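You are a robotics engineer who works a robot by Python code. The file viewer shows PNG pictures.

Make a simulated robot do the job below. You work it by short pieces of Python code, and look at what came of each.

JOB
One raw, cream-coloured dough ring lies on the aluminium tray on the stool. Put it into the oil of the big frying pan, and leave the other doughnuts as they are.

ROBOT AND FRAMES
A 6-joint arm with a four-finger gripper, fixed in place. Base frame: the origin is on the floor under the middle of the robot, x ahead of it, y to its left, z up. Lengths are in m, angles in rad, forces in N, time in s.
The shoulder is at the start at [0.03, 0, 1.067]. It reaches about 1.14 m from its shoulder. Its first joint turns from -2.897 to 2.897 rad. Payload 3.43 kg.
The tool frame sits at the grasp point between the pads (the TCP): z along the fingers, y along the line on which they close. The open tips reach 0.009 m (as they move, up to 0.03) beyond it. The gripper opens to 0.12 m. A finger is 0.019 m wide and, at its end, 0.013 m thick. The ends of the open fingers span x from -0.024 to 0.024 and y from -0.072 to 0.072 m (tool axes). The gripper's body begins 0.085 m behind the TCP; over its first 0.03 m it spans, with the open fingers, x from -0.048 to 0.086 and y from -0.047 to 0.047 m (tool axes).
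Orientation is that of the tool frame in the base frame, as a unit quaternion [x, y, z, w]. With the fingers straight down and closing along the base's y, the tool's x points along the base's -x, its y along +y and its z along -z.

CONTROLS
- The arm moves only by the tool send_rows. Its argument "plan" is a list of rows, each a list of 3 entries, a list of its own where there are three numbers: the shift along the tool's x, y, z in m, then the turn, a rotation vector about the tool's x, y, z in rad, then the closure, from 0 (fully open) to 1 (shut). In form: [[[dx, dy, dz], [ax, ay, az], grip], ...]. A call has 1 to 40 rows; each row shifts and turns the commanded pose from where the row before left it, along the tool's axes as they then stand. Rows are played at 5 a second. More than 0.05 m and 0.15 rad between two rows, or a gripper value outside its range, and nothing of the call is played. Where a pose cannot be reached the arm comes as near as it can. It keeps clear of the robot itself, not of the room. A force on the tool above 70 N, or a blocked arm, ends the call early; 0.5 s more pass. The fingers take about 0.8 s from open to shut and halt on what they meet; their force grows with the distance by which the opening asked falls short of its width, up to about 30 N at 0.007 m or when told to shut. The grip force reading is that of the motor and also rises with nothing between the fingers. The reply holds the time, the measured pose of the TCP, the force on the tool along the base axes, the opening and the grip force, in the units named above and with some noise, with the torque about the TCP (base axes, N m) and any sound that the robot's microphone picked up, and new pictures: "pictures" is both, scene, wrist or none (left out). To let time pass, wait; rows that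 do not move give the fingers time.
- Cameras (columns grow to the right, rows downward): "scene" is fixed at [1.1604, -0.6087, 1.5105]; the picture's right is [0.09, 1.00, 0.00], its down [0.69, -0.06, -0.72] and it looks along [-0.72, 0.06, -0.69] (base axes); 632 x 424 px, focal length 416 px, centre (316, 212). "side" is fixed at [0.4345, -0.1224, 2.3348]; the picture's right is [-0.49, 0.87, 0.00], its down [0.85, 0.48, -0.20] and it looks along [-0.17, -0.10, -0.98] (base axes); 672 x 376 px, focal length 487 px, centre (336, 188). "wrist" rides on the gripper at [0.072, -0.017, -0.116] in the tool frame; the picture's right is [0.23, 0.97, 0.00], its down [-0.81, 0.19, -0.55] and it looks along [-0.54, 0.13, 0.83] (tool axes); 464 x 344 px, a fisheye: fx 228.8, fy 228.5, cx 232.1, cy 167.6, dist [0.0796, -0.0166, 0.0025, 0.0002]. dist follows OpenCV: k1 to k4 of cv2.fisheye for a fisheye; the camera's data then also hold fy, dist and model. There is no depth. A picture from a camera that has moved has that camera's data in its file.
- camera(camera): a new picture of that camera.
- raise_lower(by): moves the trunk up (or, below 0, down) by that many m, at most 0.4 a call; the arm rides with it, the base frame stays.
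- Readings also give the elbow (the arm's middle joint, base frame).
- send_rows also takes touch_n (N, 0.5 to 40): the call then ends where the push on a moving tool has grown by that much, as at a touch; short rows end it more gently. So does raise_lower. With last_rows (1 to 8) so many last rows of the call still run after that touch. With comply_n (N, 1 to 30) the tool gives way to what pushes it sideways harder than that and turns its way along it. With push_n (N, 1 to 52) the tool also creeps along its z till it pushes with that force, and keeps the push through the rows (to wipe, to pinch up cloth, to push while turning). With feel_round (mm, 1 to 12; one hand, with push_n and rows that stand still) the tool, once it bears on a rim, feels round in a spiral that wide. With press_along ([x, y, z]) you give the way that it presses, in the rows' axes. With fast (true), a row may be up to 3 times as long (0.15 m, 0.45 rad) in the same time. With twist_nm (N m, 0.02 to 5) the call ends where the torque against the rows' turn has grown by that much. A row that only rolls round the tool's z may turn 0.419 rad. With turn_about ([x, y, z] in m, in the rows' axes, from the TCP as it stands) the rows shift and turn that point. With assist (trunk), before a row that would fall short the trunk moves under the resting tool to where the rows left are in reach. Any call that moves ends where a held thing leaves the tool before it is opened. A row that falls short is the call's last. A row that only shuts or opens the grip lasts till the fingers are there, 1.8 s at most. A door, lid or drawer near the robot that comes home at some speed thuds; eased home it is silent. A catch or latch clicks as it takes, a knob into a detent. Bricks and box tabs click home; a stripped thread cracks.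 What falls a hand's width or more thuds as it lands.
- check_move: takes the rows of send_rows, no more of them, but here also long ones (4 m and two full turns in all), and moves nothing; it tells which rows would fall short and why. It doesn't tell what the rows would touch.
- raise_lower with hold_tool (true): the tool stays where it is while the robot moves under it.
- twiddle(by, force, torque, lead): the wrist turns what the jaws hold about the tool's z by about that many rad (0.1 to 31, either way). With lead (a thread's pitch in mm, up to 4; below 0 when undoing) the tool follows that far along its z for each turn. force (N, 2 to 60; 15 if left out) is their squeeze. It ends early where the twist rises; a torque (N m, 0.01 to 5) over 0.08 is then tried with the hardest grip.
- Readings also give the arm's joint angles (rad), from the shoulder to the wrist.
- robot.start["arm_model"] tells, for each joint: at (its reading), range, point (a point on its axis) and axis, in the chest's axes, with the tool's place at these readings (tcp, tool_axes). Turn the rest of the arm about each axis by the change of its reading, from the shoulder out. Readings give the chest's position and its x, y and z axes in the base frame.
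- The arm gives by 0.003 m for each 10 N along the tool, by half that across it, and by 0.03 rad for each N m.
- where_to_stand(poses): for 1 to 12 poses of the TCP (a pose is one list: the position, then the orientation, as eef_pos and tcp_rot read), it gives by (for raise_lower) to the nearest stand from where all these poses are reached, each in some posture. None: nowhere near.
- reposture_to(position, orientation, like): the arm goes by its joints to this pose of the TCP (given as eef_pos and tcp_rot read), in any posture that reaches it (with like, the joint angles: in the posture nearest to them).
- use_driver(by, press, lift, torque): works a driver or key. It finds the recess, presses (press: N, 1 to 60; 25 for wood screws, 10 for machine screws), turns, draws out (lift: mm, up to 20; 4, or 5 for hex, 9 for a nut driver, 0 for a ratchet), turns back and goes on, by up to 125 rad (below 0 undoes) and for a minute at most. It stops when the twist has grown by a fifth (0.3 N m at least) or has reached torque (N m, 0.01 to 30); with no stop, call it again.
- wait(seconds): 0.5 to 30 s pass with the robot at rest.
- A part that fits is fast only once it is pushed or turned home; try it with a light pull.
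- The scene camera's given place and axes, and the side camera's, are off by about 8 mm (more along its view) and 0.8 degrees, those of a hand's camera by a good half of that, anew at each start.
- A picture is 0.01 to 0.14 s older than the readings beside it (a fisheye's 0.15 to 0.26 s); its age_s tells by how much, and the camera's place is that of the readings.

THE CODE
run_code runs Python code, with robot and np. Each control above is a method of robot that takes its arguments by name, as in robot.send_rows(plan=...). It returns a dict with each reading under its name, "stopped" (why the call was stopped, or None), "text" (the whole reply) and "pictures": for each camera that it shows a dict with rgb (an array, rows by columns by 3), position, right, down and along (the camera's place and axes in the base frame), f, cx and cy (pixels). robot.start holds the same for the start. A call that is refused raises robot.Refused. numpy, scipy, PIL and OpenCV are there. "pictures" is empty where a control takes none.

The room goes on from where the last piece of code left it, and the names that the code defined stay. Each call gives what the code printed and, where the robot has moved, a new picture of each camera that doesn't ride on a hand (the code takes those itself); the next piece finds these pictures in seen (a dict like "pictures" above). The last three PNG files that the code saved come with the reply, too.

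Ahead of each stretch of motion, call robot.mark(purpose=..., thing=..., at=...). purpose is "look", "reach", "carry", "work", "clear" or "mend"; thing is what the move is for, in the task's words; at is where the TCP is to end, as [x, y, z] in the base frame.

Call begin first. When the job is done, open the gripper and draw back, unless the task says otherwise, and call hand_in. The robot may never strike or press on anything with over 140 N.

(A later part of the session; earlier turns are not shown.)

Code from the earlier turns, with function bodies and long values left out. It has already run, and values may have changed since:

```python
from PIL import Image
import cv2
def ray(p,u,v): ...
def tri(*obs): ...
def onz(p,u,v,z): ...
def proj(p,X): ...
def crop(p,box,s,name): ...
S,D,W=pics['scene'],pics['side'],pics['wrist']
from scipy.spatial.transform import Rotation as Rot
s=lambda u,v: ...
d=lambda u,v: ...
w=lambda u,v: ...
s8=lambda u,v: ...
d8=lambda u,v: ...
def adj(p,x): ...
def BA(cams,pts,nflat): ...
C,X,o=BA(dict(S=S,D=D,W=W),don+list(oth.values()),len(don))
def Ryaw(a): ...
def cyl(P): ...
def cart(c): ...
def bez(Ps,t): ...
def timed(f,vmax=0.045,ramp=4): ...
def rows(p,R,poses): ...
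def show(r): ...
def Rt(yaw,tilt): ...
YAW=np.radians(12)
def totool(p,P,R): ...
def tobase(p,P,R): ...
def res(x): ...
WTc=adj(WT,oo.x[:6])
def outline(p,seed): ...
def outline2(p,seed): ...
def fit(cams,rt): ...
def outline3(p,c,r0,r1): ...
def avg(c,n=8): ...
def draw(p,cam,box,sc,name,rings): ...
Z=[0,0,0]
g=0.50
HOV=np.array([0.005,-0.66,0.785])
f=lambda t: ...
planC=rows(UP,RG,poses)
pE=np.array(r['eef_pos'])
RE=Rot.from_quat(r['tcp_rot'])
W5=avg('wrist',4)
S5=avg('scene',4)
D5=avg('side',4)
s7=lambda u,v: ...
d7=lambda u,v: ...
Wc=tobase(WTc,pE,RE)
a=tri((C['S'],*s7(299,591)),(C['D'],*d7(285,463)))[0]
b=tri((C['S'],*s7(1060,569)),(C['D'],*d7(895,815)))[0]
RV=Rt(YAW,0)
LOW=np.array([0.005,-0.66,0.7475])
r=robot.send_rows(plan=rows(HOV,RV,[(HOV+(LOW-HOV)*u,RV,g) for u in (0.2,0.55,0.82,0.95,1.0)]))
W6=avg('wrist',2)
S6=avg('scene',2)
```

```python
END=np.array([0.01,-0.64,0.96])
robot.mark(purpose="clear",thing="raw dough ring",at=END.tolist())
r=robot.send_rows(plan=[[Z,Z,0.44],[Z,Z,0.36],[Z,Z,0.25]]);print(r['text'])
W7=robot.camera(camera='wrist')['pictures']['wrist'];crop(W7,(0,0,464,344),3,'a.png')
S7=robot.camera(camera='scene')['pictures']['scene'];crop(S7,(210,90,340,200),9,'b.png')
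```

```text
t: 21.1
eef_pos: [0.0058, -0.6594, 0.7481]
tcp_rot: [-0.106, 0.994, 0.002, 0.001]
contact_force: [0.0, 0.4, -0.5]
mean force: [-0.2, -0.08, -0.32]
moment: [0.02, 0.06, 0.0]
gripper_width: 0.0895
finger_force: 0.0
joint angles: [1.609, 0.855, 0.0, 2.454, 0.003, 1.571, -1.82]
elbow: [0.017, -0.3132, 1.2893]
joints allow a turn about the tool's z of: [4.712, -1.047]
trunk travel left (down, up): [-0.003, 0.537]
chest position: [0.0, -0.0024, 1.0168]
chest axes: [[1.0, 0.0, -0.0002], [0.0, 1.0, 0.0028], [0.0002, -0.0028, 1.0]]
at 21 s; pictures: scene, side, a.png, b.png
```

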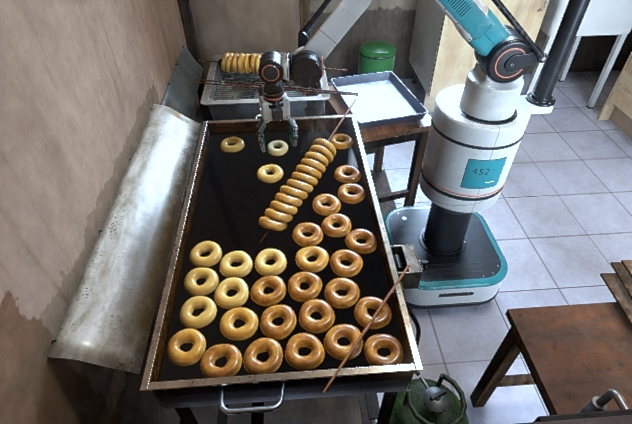

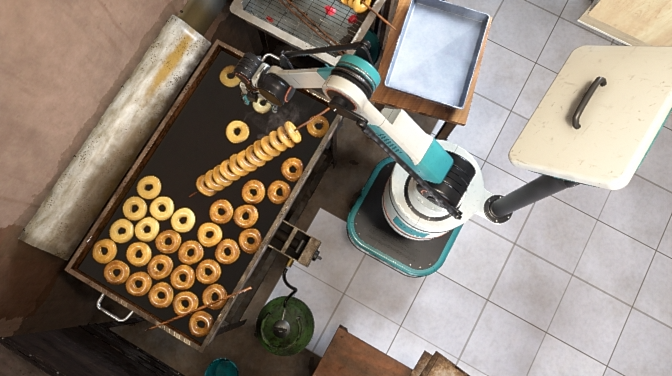

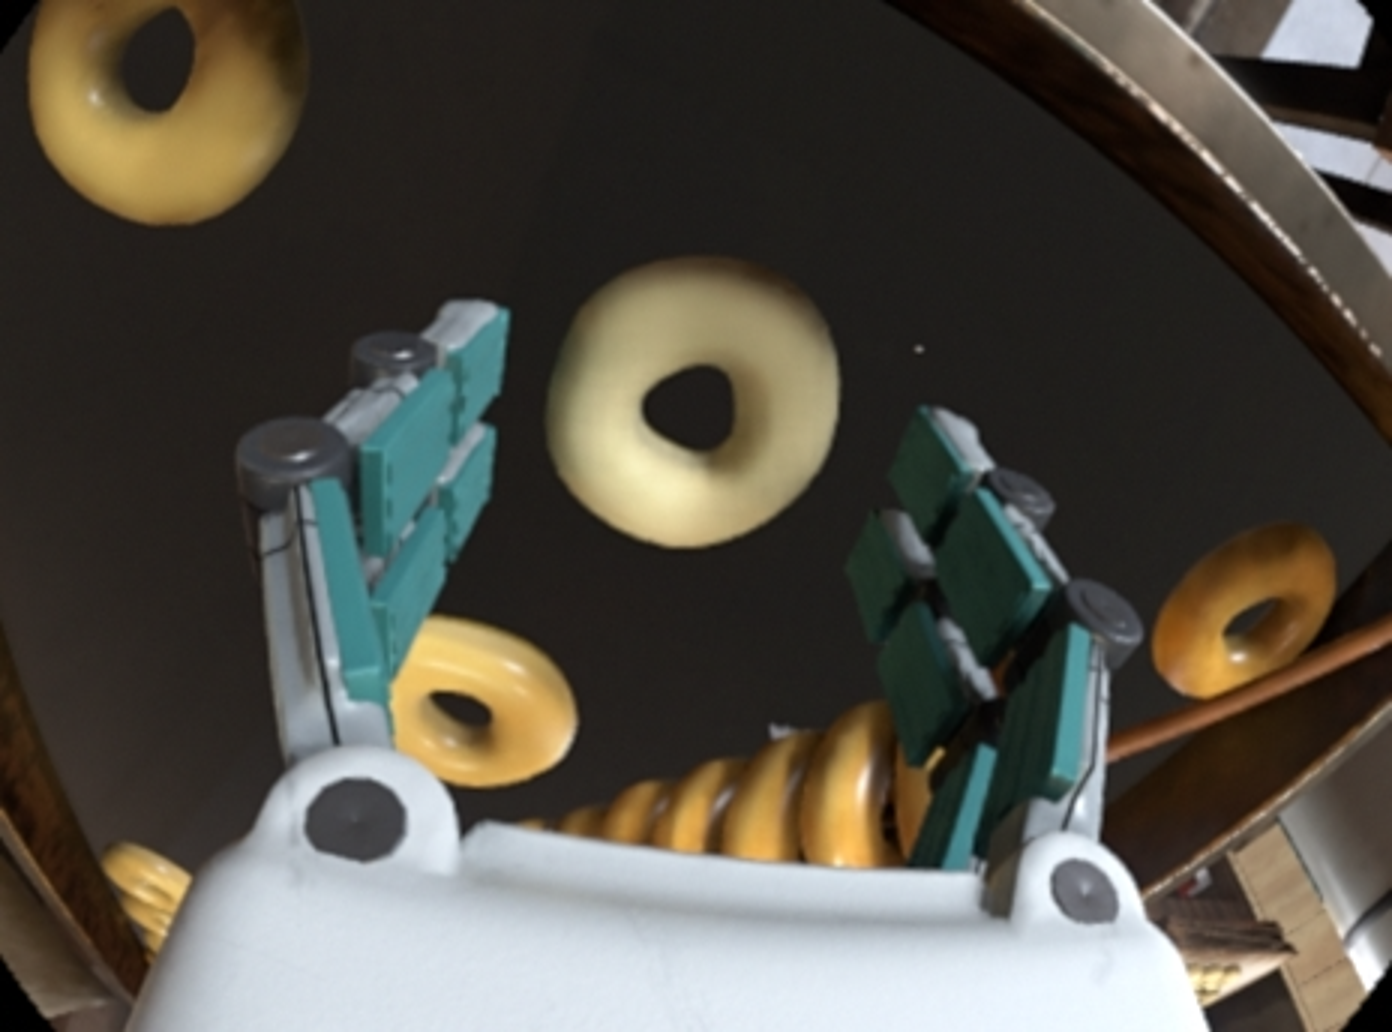

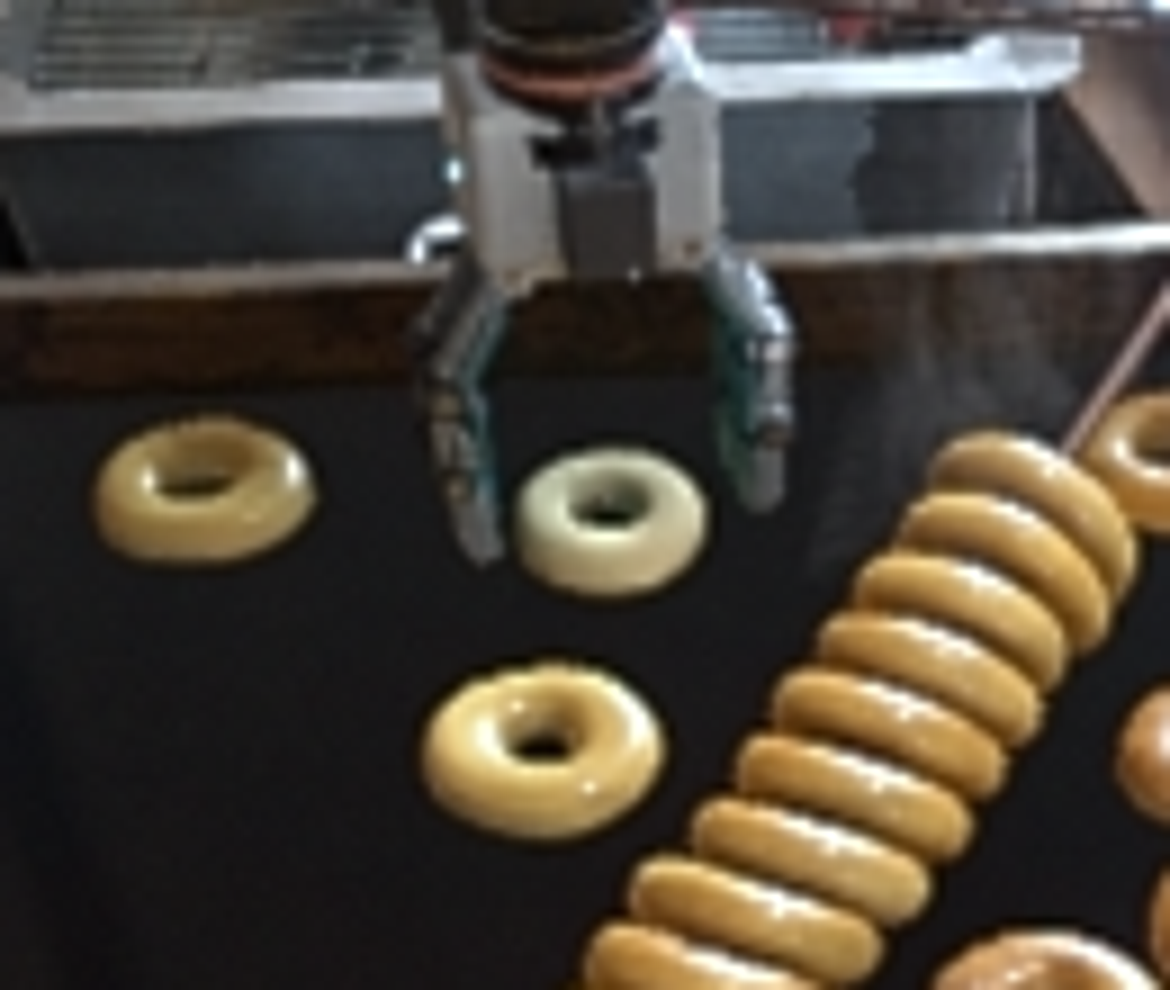

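```python
ctrl=[LOW,LOW+[0,0,0.12],END];f=lambda t:bez(ctrl,t)
poses=[(f(t),RV,0.25*float(np.clip((0.93-f(t)[2])/0.13,0,1))) for t in timed(f,ramp=3)]
r=robot.send_rows(plan=rows(LOW,RV,poses));print(r['text'])
S8=avg('scene',2);D8=avg('side',2)
def pair(a,b,box,sc,name):
    im=np.hstack([p['rgb'][box[1]:box[3],box[0]:box[2]] for p in (a,b)]);Image.fromarray(cv2.resize(im,None,fx=sc,fy=sc,interpolation=cv2.INTER_CUBIC)).save(name)
pair(S,S8,(130,30,440,410),2.5,'a.png');pair(D,D8,(60,0,500,360),2,'b.png')
crop(robot.camera(camera='wrist')['pictures']['wrist'],(0,0,464,344),2,'c.png')
```

```text
t: 23.1
eef_pos: [0.0103, -0.6387, 0.9614]
tcp_rot: [-0.106, 0.994, 0.001, 0.0]
contact_force: [0.1, -0.8, -0.4]
moment: [0.0, -0.02, 0.01]
gripper_width: 0.12
finger_force: 0.1
joint angles: [1.602, 0.49, 0.0, 2.053, 0.002, 1.569, -1.812]
elbow: [0.0245, -0.1969, 1.3856]
joints allow a turn about the tool's z of: [4.712, -1.047]
trunk travel left (down, up): [-0.003, 0.537]
chest position: [0.0004, -0.0014, 1.0168]
chest axes: [[1.0, 0.0, -0.0002], [0.0, 1.0, 0.0022], [0.0002, -0.0022, 1.0]]
scene [0. 0. 0.]
side [0. 0. 0.]
at 23 s; pictures: scene, side, a.png, b.png, c.png
```

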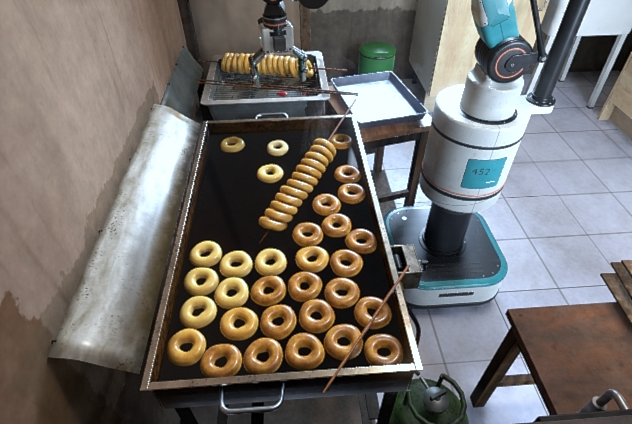

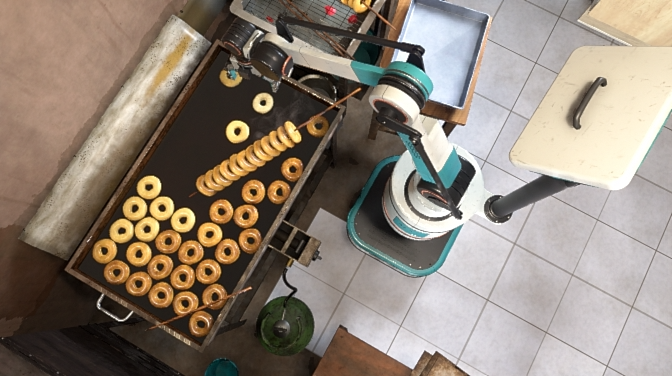

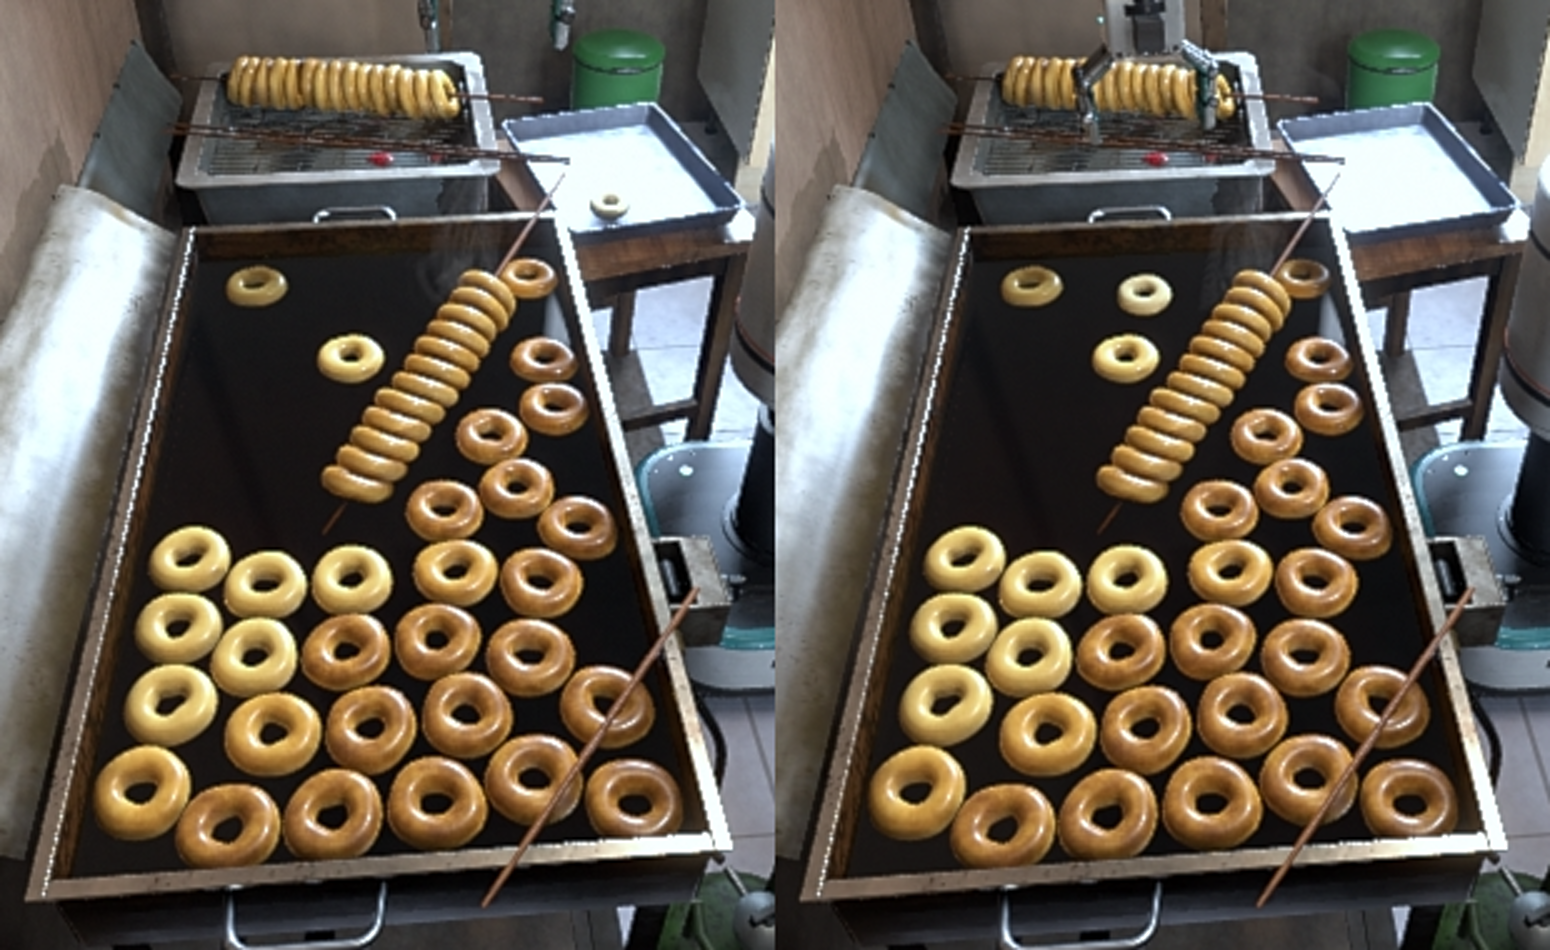

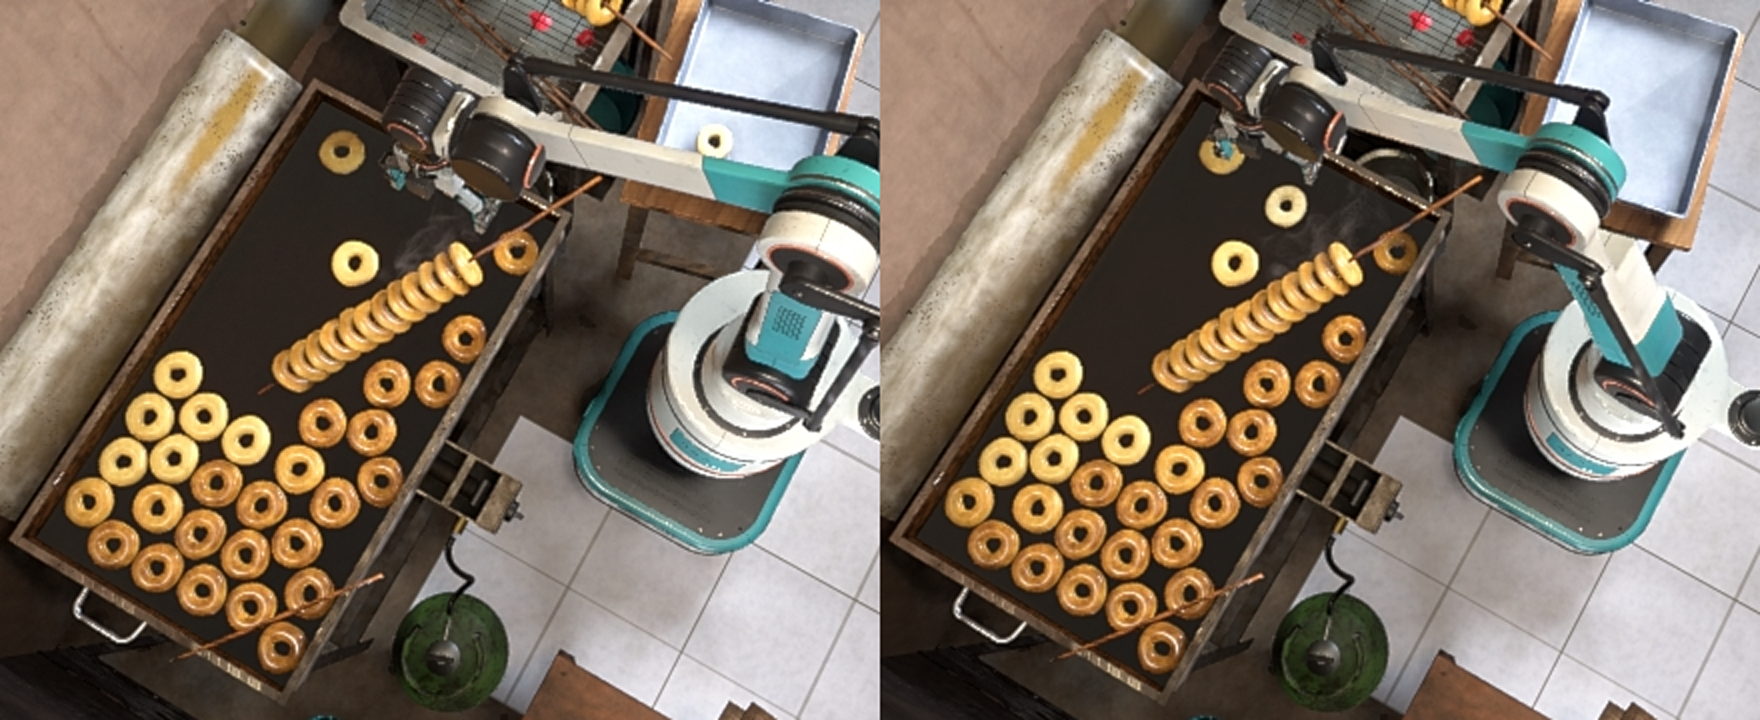

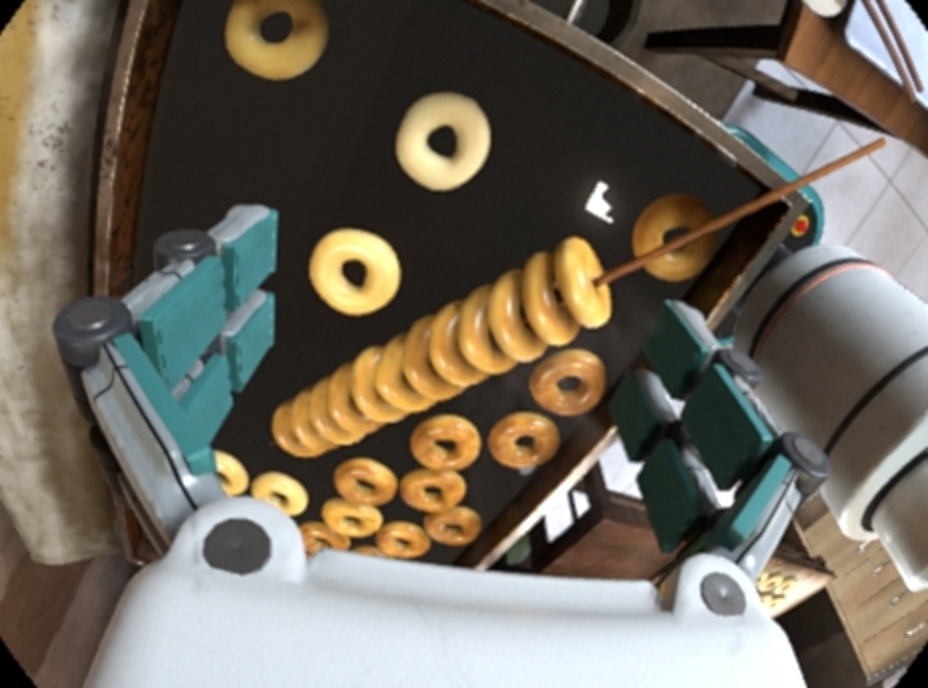

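Request:
hand_in()

```text
Handed in.
```

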